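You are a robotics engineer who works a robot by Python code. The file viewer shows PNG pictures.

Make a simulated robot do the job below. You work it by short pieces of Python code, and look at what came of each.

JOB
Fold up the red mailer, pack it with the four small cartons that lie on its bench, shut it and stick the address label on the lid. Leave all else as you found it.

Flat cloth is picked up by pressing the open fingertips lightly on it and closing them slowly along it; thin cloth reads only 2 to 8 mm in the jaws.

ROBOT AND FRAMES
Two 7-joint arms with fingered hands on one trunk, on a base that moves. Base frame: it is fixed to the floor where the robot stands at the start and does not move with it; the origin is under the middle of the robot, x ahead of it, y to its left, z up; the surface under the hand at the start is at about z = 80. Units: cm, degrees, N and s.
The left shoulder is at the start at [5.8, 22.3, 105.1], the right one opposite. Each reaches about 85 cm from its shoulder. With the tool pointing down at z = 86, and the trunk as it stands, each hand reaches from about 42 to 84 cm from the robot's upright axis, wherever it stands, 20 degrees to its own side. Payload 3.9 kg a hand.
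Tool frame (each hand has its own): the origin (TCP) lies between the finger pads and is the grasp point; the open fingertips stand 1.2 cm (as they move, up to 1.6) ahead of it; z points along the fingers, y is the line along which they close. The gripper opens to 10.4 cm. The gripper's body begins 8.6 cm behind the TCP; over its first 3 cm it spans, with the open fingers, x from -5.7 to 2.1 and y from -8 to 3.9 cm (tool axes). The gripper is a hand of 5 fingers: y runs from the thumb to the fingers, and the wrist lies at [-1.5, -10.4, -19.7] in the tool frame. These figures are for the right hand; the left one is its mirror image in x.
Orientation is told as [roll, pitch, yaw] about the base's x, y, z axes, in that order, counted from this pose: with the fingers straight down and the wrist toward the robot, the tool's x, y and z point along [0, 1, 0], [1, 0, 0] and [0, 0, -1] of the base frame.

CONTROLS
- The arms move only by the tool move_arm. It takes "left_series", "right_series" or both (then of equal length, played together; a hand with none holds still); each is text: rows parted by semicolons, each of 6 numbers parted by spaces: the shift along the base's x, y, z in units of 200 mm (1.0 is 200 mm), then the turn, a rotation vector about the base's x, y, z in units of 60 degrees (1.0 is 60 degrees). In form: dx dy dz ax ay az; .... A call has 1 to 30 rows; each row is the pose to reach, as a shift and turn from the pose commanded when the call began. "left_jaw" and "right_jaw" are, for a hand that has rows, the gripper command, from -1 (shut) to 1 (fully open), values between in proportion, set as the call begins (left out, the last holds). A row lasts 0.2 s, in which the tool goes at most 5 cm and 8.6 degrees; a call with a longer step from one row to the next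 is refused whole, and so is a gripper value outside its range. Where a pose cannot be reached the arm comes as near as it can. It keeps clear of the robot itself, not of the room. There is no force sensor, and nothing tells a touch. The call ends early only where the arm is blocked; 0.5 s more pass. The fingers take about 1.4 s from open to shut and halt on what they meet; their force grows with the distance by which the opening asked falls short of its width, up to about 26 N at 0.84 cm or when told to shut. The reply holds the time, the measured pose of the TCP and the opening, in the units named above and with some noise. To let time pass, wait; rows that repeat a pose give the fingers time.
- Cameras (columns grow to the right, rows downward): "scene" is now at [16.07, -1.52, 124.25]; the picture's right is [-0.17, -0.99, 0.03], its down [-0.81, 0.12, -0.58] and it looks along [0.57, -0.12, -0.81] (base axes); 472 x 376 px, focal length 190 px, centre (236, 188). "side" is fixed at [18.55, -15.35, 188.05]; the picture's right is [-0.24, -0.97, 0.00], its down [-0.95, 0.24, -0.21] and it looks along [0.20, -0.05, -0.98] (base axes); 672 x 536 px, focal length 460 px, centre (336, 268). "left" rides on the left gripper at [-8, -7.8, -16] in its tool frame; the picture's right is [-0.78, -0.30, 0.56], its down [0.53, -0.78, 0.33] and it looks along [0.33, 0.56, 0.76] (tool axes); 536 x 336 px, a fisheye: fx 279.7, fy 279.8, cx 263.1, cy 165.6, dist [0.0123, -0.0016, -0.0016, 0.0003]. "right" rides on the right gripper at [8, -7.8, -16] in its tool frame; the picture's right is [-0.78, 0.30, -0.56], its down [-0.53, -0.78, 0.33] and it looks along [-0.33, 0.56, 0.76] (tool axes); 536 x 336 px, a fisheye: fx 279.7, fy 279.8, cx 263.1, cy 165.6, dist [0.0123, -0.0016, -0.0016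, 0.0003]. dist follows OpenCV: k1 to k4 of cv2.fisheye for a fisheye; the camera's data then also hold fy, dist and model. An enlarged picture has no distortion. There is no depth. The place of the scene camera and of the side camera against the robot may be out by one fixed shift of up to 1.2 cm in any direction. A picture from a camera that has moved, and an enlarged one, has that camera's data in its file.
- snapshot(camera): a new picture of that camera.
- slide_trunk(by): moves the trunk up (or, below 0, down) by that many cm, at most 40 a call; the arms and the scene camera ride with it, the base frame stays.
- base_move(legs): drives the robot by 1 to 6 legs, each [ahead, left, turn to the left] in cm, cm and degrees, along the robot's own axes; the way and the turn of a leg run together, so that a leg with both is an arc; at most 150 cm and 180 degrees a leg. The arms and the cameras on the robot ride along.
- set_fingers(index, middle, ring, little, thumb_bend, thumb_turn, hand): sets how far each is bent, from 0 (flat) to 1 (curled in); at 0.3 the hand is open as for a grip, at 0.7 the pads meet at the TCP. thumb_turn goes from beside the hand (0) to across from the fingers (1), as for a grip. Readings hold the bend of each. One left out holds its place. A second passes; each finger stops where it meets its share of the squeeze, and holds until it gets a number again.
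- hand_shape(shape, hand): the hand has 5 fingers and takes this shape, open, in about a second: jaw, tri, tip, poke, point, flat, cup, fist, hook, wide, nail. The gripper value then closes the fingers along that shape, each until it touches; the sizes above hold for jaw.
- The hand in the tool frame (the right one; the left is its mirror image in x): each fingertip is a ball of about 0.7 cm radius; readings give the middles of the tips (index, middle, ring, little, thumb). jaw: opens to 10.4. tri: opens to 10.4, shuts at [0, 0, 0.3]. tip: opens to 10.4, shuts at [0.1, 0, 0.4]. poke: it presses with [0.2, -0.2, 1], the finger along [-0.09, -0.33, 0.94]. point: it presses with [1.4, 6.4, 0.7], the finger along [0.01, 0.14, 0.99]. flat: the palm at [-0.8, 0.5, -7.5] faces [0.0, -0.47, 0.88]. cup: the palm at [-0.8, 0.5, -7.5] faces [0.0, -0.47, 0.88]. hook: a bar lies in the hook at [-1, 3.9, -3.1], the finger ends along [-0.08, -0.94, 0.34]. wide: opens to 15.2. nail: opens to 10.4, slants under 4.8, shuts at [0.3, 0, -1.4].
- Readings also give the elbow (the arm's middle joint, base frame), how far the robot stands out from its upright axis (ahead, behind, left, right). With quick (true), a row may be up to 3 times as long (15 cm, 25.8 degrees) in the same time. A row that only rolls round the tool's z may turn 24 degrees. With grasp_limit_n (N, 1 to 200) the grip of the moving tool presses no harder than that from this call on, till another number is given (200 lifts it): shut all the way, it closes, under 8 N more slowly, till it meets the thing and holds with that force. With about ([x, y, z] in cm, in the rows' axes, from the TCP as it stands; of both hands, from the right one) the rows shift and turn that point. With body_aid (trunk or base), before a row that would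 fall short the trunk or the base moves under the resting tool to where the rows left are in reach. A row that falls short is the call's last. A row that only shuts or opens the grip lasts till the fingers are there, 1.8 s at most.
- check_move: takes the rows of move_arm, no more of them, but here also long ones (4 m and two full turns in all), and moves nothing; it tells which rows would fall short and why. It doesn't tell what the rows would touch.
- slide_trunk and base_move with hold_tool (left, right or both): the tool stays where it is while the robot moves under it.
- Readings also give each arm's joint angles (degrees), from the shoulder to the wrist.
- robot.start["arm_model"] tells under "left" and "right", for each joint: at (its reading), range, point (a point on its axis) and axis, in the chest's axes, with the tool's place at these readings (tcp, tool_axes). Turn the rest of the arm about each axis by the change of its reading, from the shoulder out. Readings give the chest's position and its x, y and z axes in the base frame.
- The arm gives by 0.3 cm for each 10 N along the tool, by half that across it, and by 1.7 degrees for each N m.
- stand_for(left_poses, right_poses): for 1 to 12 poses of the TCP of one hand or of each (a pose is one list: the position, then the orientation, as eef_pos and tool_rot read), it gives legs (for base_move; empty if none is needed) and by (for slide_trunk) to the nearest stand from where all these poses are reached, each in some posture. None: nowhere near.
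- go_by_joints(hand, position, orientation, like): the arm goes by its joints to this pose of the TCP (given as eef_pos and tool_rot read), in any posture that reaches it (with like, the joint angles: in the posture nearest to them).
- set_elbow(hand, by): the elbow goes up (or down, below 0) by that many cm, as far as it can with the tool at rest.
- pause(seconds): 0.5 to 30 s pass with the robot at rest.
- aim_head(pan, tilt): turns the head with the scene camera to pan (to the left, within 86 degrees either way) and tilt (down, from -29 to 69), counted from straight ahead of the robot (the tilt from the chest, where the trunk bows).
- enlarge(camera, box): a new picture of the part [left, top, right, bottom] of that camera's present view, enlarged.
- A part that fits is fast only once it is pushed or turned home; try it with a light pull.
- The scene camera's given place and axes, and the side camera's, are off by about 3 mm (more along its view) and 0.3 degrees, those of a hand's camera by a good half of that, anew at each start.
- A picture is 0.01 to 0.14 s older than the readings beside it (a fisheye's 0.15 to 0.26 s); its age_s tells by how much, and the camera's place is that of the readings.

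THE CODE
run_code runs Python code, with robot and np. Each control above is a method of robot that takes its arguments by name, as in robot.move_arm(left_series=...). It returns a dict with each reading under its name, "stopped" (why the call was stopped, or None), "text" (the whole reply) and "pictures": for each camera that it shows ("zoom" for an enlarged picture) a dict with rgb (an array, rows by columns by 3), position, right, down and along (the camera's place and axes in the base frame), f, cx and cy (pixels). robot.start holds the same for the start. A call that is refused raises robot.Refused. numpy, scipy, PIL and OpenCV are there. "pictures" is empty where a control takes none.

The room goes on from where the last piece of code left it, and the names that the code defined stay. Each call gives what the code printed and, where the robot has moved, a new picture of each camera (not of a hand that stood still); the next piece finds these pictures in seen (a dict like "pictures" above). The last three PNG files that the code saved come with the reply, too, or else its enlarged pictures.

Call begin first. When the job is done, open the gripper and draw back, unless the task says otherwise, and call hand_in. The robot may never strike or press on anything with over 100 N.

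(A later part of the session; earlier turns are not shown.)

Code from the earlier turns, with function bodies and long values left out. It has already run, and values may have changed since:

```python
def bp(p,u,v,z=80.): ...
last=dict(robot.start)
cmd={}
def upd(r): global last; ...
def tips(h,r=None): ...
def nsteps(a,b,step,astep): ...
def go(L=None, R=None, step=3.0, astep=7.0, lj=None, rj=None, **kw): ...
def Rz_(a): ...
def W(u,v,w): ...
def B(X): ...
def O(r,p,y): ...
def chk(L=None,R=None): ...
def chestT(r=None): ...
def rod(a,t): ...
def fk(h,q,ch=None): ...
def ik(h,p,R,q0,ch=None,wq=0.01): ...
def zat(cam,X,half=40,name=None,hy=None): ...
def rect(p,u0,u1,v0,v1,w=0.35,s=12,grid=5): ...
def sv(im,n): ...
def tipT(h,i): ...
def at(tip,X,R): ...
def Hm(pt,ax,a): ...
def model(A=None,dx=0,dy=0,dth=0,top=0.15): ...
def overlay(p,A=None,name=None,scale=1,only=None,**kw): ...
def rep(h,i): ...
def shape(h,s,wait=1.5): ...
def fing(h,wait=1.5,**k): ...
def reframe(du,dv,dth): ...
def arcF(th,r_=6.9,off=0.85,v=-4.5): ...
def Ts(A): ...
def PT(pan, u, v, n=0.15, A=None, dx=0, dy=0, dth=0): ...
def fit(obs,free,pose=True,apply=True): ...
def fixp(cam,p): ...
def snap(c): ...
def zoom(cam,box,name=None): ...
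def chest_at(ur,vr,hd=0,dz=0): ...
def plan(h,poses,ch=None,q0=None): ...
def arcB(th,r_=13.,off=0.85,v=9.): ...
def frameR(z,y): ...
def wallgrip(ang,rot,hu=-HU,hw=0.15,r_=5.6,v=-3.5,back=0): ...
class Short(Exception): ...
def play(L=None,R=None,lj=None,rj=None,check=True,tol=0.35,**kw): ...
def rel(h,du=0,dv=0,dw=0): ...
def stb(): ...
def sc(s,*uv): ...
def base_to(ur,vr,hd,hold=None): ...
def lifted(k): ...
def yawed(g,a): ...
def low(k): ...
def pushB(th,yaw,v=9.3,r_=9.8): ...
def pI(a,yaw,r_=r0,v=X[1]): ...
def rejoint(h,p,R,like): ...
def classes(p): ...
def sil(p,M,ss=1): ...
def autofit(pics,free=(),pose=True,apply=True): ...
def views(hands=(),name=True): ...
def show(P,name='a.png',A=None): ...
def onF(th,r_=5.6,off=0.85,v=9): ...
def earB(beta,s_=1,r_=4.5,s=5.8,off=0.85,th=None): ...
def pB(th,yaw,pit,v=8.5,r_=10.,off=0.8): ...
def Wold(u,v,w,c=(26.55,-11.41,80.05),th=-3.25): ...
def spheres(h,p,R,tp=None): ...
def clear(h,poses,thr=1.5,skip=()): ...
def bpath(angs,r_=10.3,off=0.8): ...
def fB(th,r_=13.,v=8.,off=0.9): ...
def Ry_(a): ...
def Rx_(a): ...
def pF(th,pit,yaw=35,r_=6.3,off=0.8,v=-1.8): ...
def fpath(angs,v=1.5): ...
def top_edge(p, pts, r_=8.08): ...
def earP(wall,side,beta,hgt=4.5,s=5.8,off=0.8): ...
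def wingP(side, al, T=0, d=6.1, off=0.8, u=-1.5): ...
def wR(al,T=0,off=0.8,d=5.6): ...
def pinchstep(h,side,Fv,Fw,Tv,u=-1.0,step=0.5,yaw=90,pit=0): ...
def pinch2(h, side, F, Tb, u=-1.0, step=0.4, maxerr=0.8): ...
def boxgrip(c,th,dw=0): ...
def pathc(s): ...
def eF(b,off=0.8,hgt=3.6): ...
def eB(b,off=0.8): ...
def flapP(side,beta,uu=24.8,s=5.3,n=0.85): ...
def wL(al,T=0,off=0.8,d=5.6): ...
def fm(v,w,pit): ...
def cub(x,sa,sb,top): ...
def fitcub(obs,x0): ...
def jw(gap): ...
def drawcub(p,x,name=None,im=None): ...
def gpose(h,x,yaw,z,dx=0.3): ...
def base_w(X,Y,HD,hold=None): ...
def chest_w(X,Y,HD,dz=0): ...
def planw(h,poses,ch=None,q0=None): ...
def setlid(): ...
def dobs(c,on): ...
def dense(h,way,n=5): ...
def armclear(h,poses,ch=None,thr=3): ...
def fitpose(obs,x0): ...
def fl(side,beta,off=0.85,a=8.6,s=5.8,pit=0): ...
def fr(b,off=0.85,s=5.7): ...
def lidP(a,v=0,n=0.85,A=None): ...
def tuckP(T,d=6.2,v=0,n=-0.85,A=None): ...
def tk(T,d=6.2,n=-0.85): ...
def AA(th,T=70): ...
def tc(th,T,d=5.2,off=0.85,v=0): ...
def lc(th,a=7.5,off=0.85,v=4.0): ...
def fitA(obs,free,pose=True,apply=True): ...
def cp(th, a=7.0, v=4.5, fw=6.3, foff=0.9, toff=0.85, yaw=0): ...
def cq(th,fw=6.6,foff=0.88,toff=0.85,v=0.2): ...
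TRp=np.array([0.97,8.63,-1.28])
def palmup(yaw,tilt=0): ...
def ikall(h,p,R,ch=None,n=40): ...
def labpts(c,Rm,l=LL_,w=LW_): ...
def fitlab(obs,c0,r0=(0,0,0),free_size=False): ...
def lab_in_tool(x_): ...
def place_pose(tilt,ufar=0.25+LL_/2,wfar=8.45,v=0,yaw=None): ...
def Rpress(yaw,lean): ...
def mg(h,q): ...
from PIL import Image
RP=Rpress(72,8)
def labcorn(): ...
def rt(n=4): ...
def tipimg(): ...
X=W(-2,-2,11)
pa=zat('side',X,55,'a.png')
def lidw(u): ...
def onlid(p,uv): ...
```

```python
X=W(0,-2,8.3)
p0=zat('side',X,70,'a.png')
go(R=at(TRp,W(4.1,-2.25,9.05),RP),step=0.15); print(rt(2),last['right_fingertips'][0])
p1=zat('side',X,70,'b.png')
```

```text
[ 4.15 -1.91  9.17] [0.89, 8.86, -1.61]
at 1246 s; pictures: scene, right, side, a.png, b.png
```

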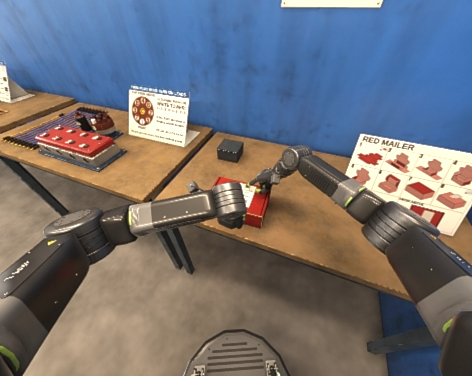

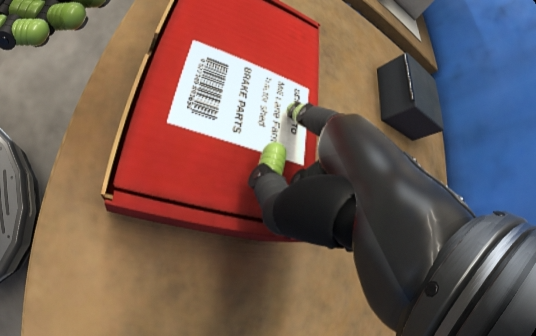

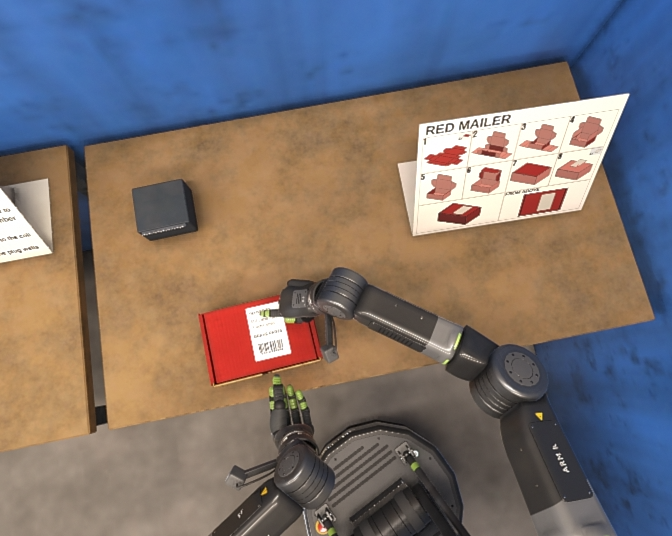

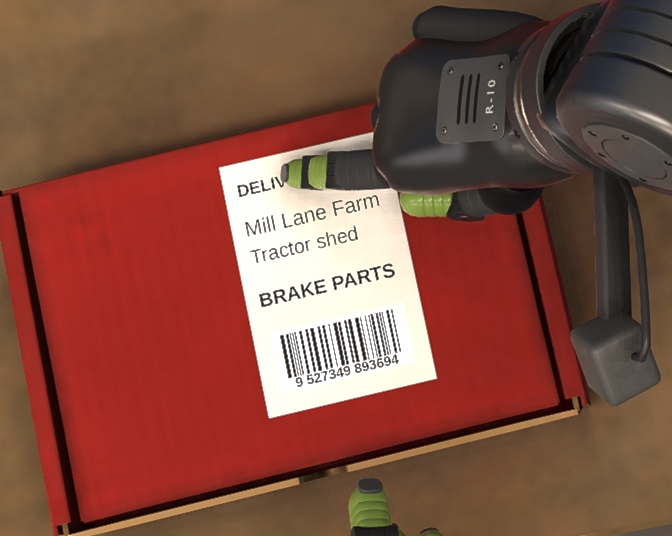

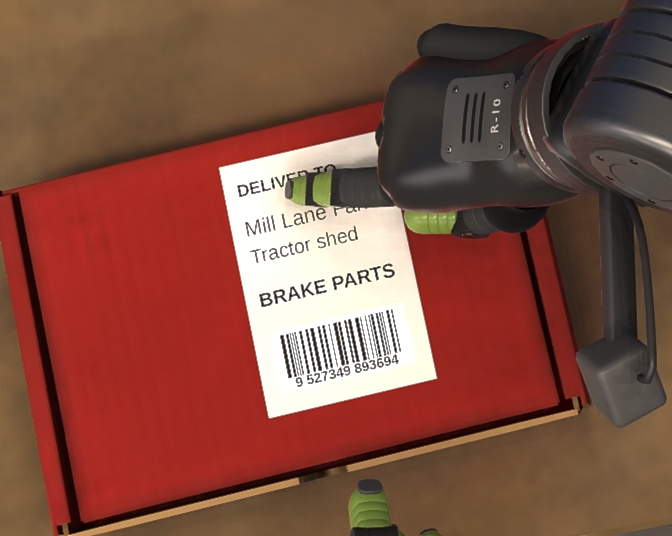

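```python
go(R=rel('right',dw=6),step=1)
shape('right','poke'); 
print(last['right_fingertips'],last.get('right_bend'))
RQ=O(0,0,60)
tp=np.array(last['right_fingertips'][0]); 
way=[at(tp,W(0.4,-2.05,13),RQ)]
planw('right',dense('right',way,2))
go(R=way,L=rel('left',du=-2,dv=4,dw=2),step=2); stb()
pa=zat('side',X,70,'a.png'); pc=zat('left',X,100,'c.png')
```

```text
right poke [0.71, 0.93, 0.95, 0.96, 1.0, 1.0] [[0.2, 0.07, 0.31], [-0.85, -0.33, -4.69], [-2.51, -0.77, -5.48], [-3.71, -0.82, -6.22], [0.56, -0.33, -4.12]]
[[0.2, 0.07, 0.31], [-0.85, -0.33, -4.69], [-2.51, -0.77, -5.48], [-3.71, -0.82, -6.22], [0.56, -0.33, -4.12]] [0.71, 0.93, 0.95, 0.96, 1.0, 1.0]
tcp [31. -8. 94.] err 0.0 [ 64.  25. -60.  69.  65. -64.  -9.] wr [ 28. -17. 115.] el [ 11. -41. 112.] sh [-19. -40. 125.]
tcp [30. -4. 93.] err 0.0 [ 62.  21. -60.  69.  57. -59.   2.] wr [ 26. -14. 113.] el [ 10. -39. 111.] sh [-19. -40. 125.]
left tcp [-13.5   1.9  17.7] rpy [-21.  62. 158.] wr [-27.  -2.  35.] el [-44.  23.  32.] q [  64.   23.  -78.  109.   40.  -91. -128.]
right tcp [ 0.5 -2.  13.3] rpy [ 0.  0. 60.] wr [ -3. -12.  33.] el [-19. -38.  30.] q [ 62.  20. -61.  69.  57. -60.   2.]
robot [-58.6 -18.8  -0. ] hd 22.1 chest z 125.01 t 1251.7
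at 1252 s; pictures: scene, right, left, side, a.png, c.png
```

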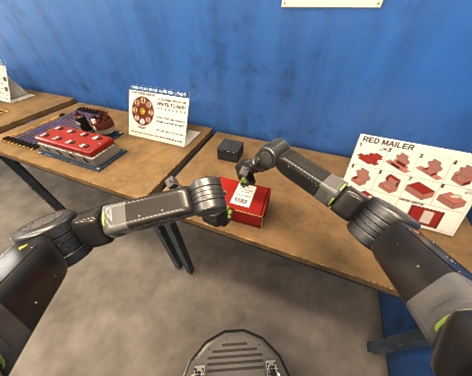

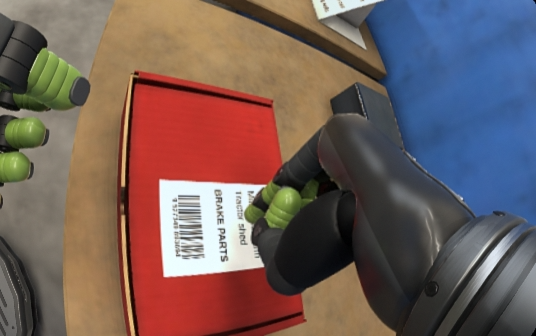

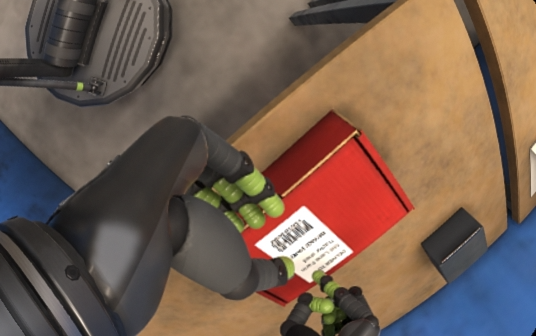

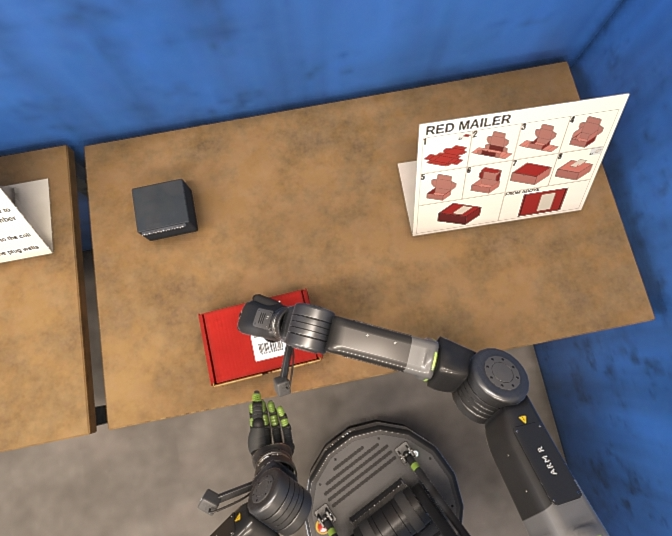

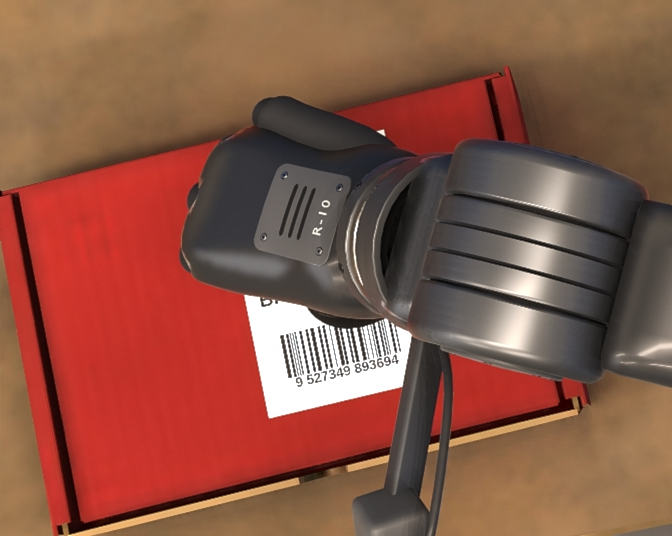

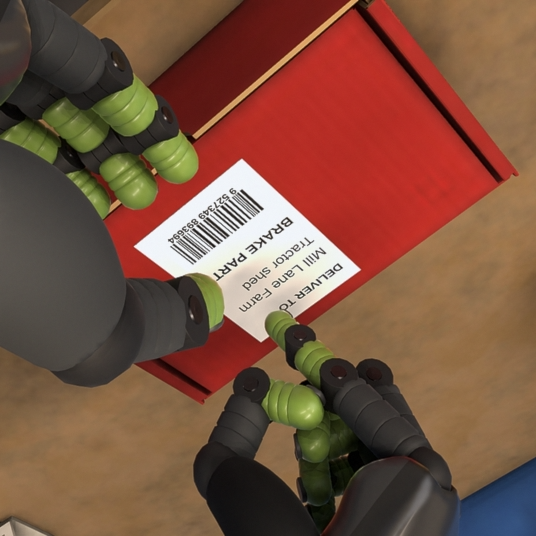

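```python
def meas(n=3):
    a=[]
    for i in range(n):
        upd(robot.pause(seconds=0.5)); a.append(B(last['right_eef_pos'])-B(cmd['right'][0]))
    return np.mean(a,0).round(2)
go(R=at(tp,W(0.4,-2.05,9.5),RQ),step=0.8); print(9.5,meas(),last['right_fingertips'][0])
for w_ in (9.0,8.75,8.5,8.3):
    go(R=at(tp,W(0.4,-2.05,w_),RQ),step=0.15); e=meas(); print(w_,e,last['right_fingertips'][0],B(tips('right')[0]),last['right_tool_rot'])
    if e[2]>0.4: break
pc=zat('left',X,100,'c.png'); pb=zat('right',W(-5,-2,8),120,'b.png')
```

```text
9.5 [-0.09  0.13  0.16] [0.2, 0.07, 0.31]
9.0 [-0.19  0.13  0.03] [0.2, 0.07, 0.31] [ 0.21 -1.93  9.03] [0.3, 0.2, 59.5]
8.75 [-0.08  0.2   0.15] [0.2, 0.07, 0.31] [ 0.32 -1.85  8.9 ] [0.2, 0.0, 59.5]
right off by [0.   0.22 0.49] 0.2
8.5 [-0.    0.21  0.47] [0.27, 0.01, 0.3] [ 0.29 -1.87  8.97] [0.1, 0.0, 59.5]
at 1261 s; pictures: scene, right, side, c.png, b.png
```

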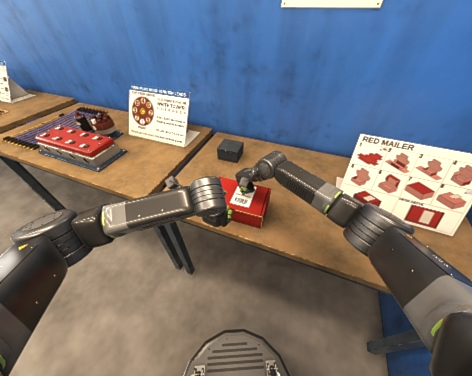

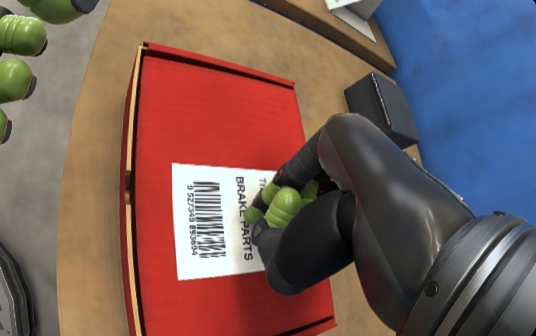

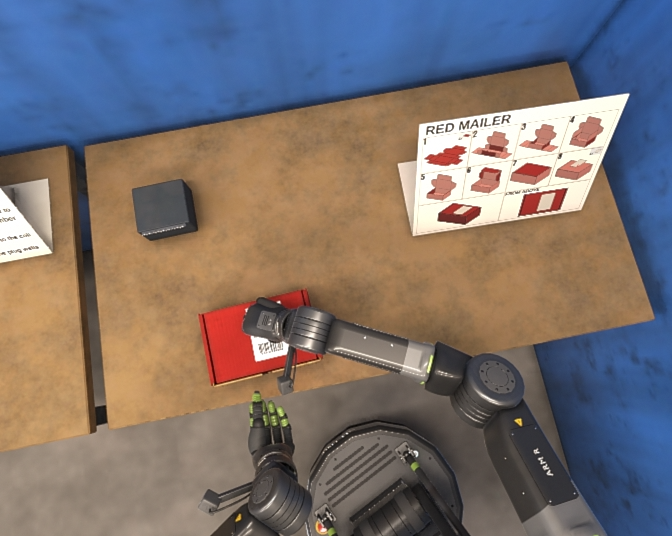

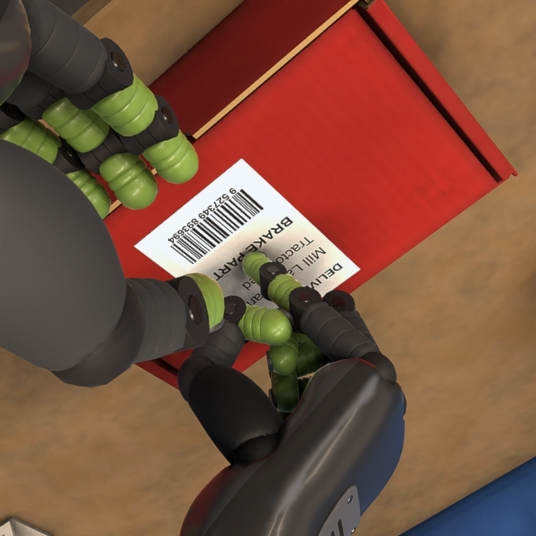

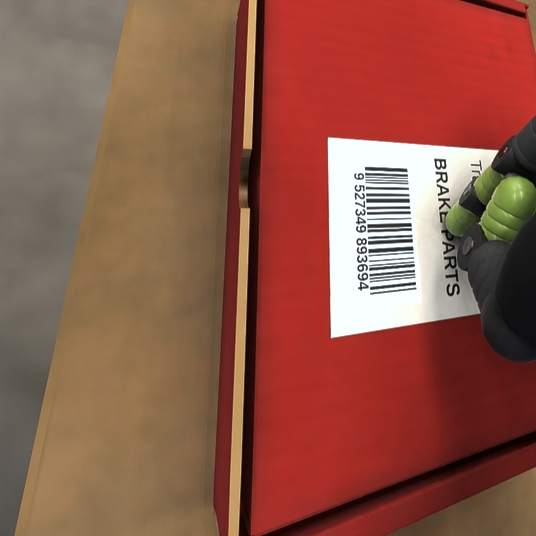

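```python
def cw(u): return 8.9+(u-0.4)*0.033
pts=[(5.2,-2.15),(5.2,0.7),(2.8,0.7),(0.5,0.7),(-1.9,0.7),(-4.2,0.7),(-4.2,-2.15),(-4.2,-5.0),(-1.9,-5.0),(0.5,-5.0),(2.8,-5.0),(5.2,-5.0),(2.8,-2.15),(-1.9,-2.15)]
go(R=rel('right',dw=1.4),L=rel('left',du=-3,dv=6,dw=3),step=1)
for u_,v_ in pts:
    go(R=at(tp,W(u_,v_,cw(u_)+0.9),RQ),step=1.5)
    go(R=[at(tp,W(u_,v_,cw(u_)+0.1),RQ),at(tp,W(u_,v_,cw(u_)-0.15),RQ),at(tp,W(u_,v_,cw(u_)-0.38),RQ)],step=0.4,tol=1)
    e=meas(2); print(u_,v_,e,last['right_fingertips'][0])
    go(R=at(tp,W(u_,v_,cw(u_)+0.9),RQ),step=0.7)
    if e[2]>0.8: break
go(R=rel('right',du=-1,dv=-12,dw=6),step=2); stb()
pa=zat('side',W(0,0,8.3),80,'a.png'); pb=zat('right',W(0,-1,8),130,'b.png'); pc=zat('left',W(0,0,8),110,'c.png')
```

```text
5.2 -2.15 [-0.03  0.28  0.32] [0.23, -0.13, 0.23]
5.2 0.7 [-0.11  0.29  0.46] [0.17, 0.06, 0.28]
2.8 0.7 [-0.08  0.27  0.34] [0.26, -0.09, 0.24]
0.5 0.7 [0.02 0.22 0.44] [0.34, -0.09, 0.38]
-1.9 0.7 [-0.11  0.23  0.35] [0.34, -0.19, 0.35]
-4.2 0.7 [-0.14  0.27  0.32] [0.21, 0.03, 0.29]
-4.2 -2.15 [0.06 0.17 0.43] [0.2, 0.0, 0.3]
-4.2 -5.0 [-0.06  0.22  0.35] [0.15, -0.08, 0.38]
-1.9 -5.0 [-0.07  0.3   0.28] [0.26, -0.13, 0.15]
0.5 -5.0 [-0.1   0.18  0.46] [0.2, -0.01, 0.3]
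2.8 -5.0 [-0.13  0.25  0.39] [0.2, -0.14, 0.27]
5.2 -5.0 [-0.09  0.28  0.36] [0.14, 0.03, 0.28]
2.8 -2.15 [-0.14  0.34  0.43] [0.1, -0.09, 0.41]
-1.9 -2.15 [-0.05  0.25  0.34] [0.16, -0.18, 0.28]
left tcp [-16.6   8.   20.7] rpy [-21.  62. 158.] wr [-30.   4.  38.] el [-48.  28.  34.] q [  66.   35.  -74.  117.   46.  -90. -132.]
right tcp [ -2.8 -14.2  16.1] rpy [ 0.  0. 60.] wr [ -7. -24.  36.] el [-21. -50.  32.] q [ 57.  43. -59.  95.  63. -62.   6.]
robot [-58.6 -18.8  -0. ] hd 22.1 chest z 125.01 t 1323.7
at 1324 s; pictures: scene, right, left, side, a.png, b.png, c.png
```

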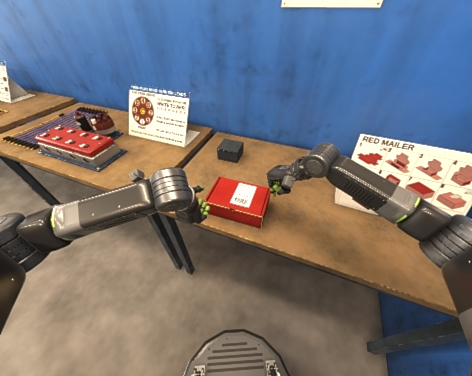

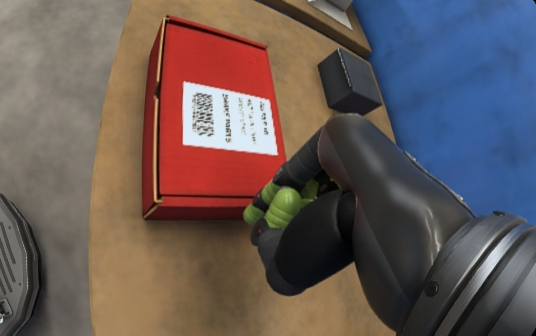

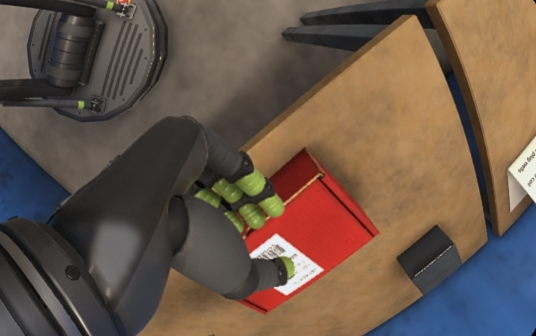

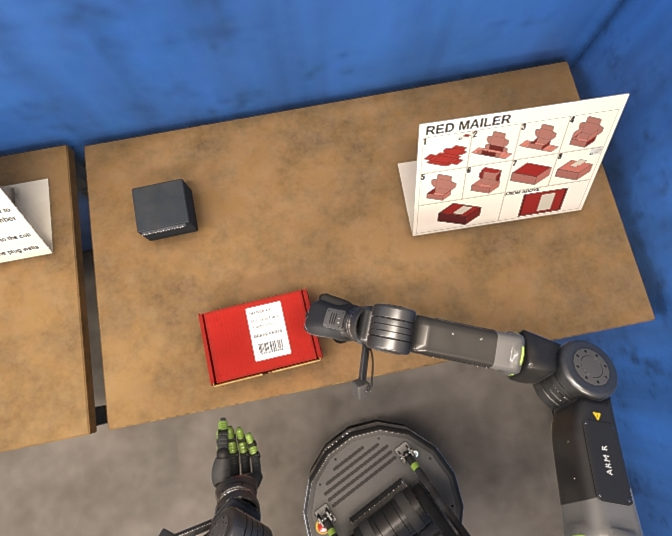

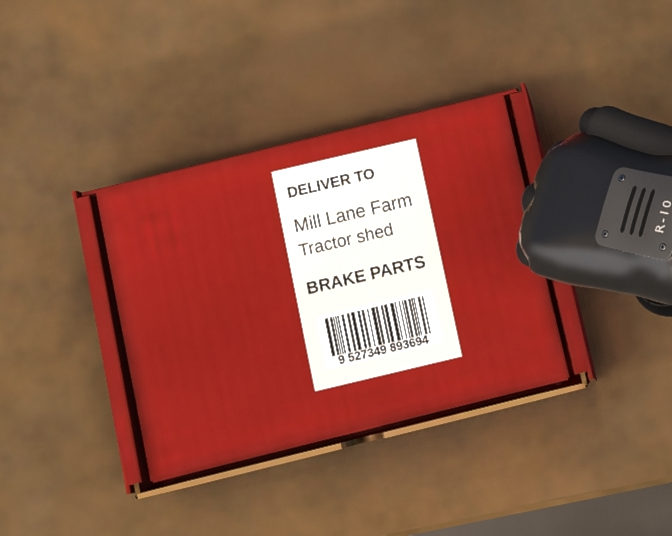

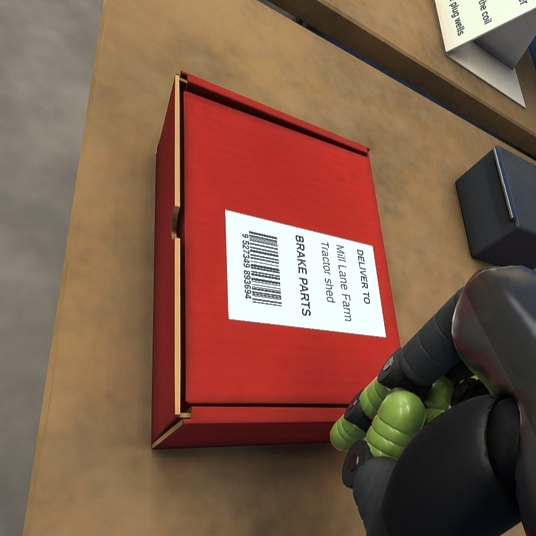

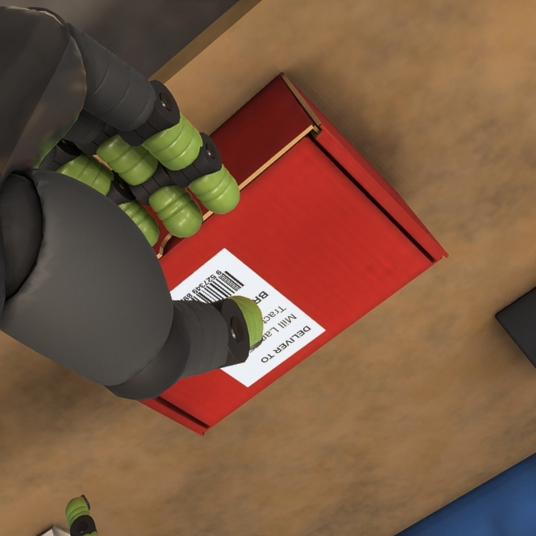

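```python
go(R=[at(tp,W(0.8,-2.15,12),RQ),at(tp,W(0.8,-2.15,9.4),RQ)],step=1.5)
go(R=at(tp,W(0.8,-2.15,8.68),RQ),step=0.2,tol=1); print(meas(2))
go(R=at(tp,W(-0.1,-2.15,8.66),RQ),step=0.15,tol=1); print(meas(2),last['right_fingertips'][0])
go(R=rel('right',dw=2),step=0.7)
go(R=rel('right',du=-1,dv=-16,dw=7),step=2); stb()
pa2=zat('side',W(0,0,8.3),80,'a.png')
```

```text
[0.02 0.21 0.25]
[-0.1   0.21  0.33] [0.2, -0.02, 0.28]
left tcp [-16.6   7.9  20.7] rpy [-21.  62. 158.] wr [-30.   4.  38.] el [-48.  28.  34.] q [  66.   35.  -74.  118.   46.  -90. -132.]
right tcp [ -0.9 -18.2  18.1] rpy [ 0.  0. 60.] wr [ -5. -28.  38.] el [-21. -53.  33.] q [ 58.  48. -57.  95.  70. -62.   1.]
robot [-58.6 -18.8  -0. ] hd 22.1 chest z 124.98 t 1334.8
at 1335 s; pictures: scene, right, side, a.png
```

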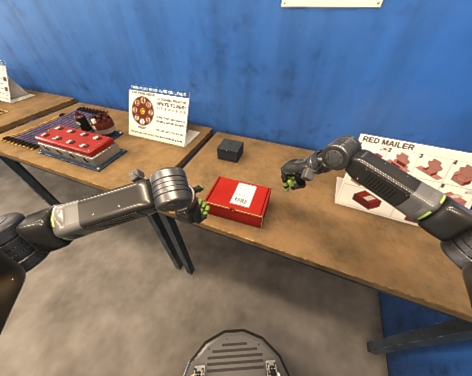

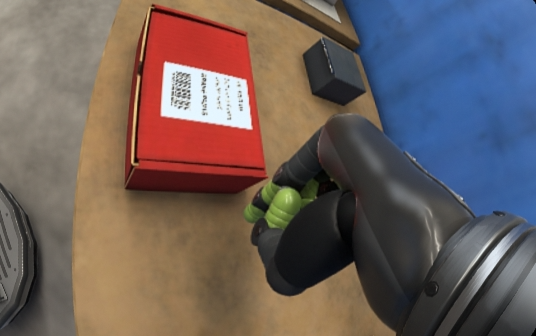

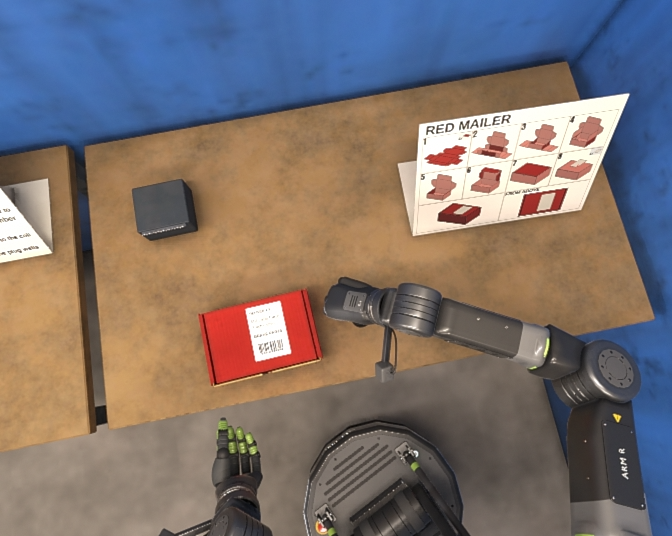

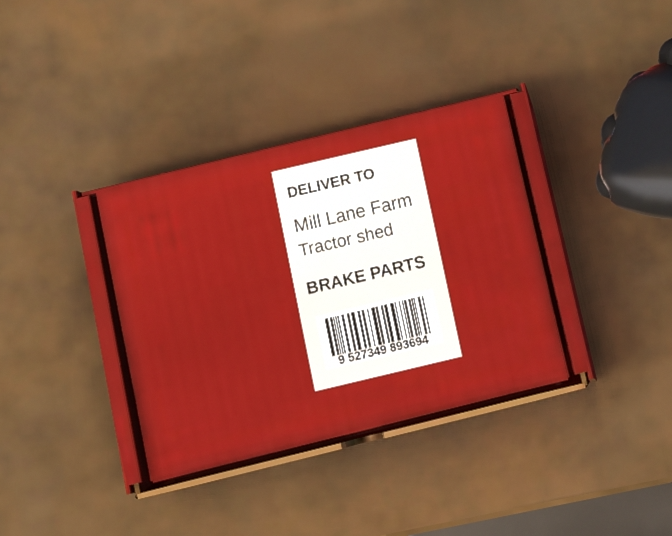

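```python
go(R=rel('right',du=-6,dv=-2,dw=7),L=rel('left',dw=2),step=2)
shape('right','jaw',wait=0.5); shape('left','jaw',wait=0.5)
go(L=rel('left',dw=0.2),R=rel('right',dw=0.2),lj=1,rj=1)
base_to(-80,-10,22)
upd(robot.aim_head(pan=-15,tilt=35))
upd(robot.pause(seconds=20))
print(last['left_finger_gap'],last['right_finger_gap'])
s0=np.asarray(robot.start['pictures']['side']['rgb']); s1=np.asarray(snap('side')['rgb'])
Image.fromarray(np.hstack([s0,s1]).astype('uint8')).save('a.png')
pa=zat('side',W(0,0,8.3),80,'b.png'); pb=zat('scene',W(0,0,5),42,'c.png')
```

```text
right jaw [0.3, 0.3, 0.3, 0.3, 0.3, 0.97] [[0.65, 5.83, 0.26], [-1.05, 5.95, 0.41], [-2.84, 5.9, 0.03], [-4.24, 5.69, -1.9], [0.04, -5.9, 0.18]]
left jaw [0.3, 0.3, 0.3, 0.3, 0.3, 0.97] [[-0.61, 5.75, 0.3], [1.12, 5.9, 0.42], [2.72, 5.99, 0.01], [4.26, 5.63, -1.91], [-0.03, -6.06, 0.27]]
[]
left tcp [-38.1  16.6  23. ] rpy [-21.  62. 158.] wr [-51.  12.  40.] el [-69.  37.  35.] q [  68.   35.  -73.  118.   49.  -93. -132.]
right tcp [-28.4 -11.4  25.3] rpy [ 0.  0. 60.] wr [-32. -22.  45.] el [-44. -48.  36.] q [ 61.  56. -53. 111.  73. -71.  11.]
robot [-79.5  -9.9  -0. ] hd 22.2 chest z 124.86 t 1342.3
10.39 10.35
at 1363 s; pictures: scene, right, left, side, a.png, b.png, c.png
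```

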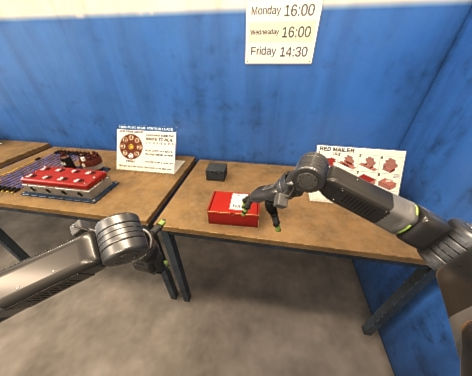

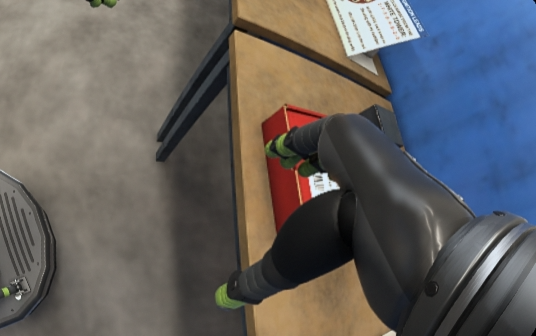

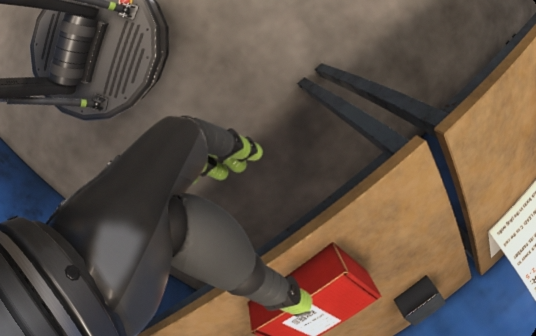

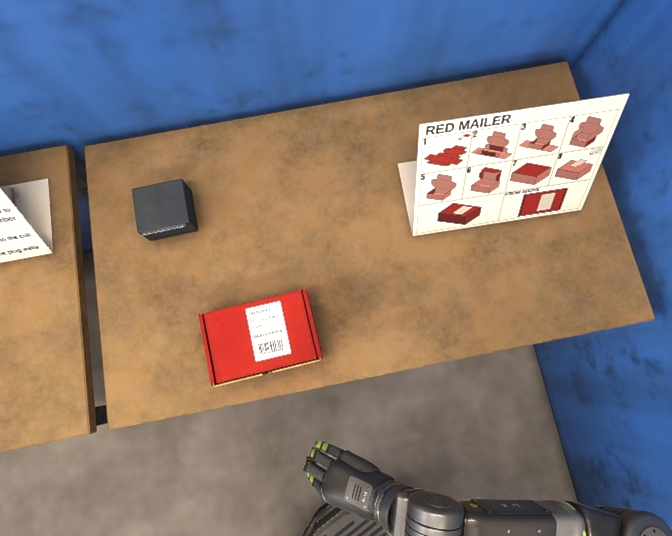

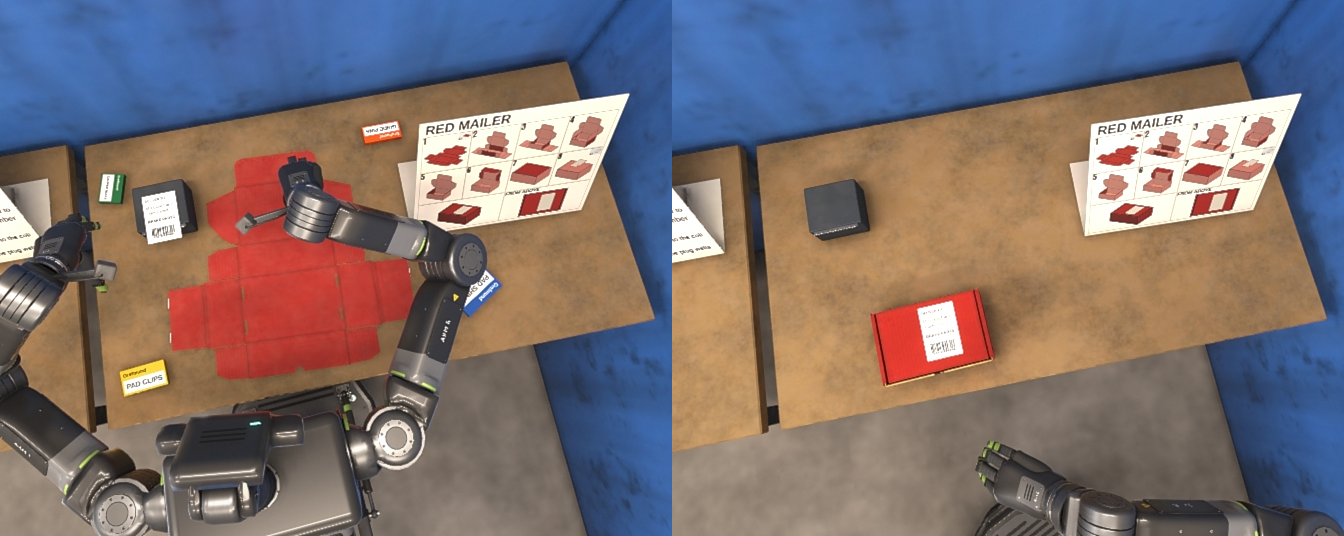

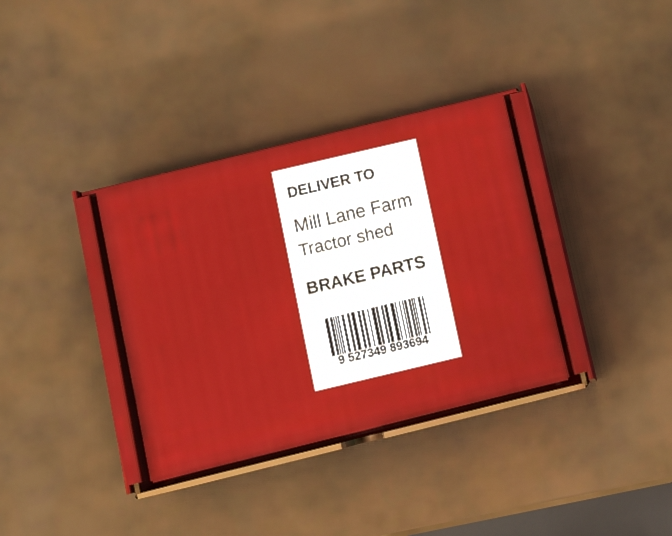

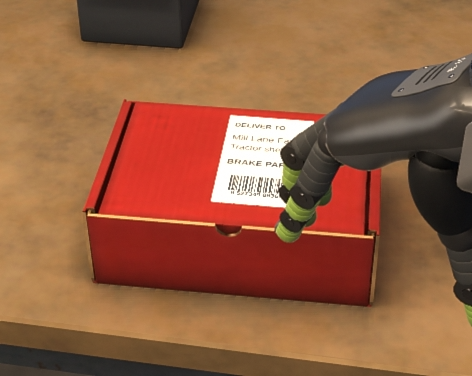

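Request:
hand_in()

```text
Handed in.
```

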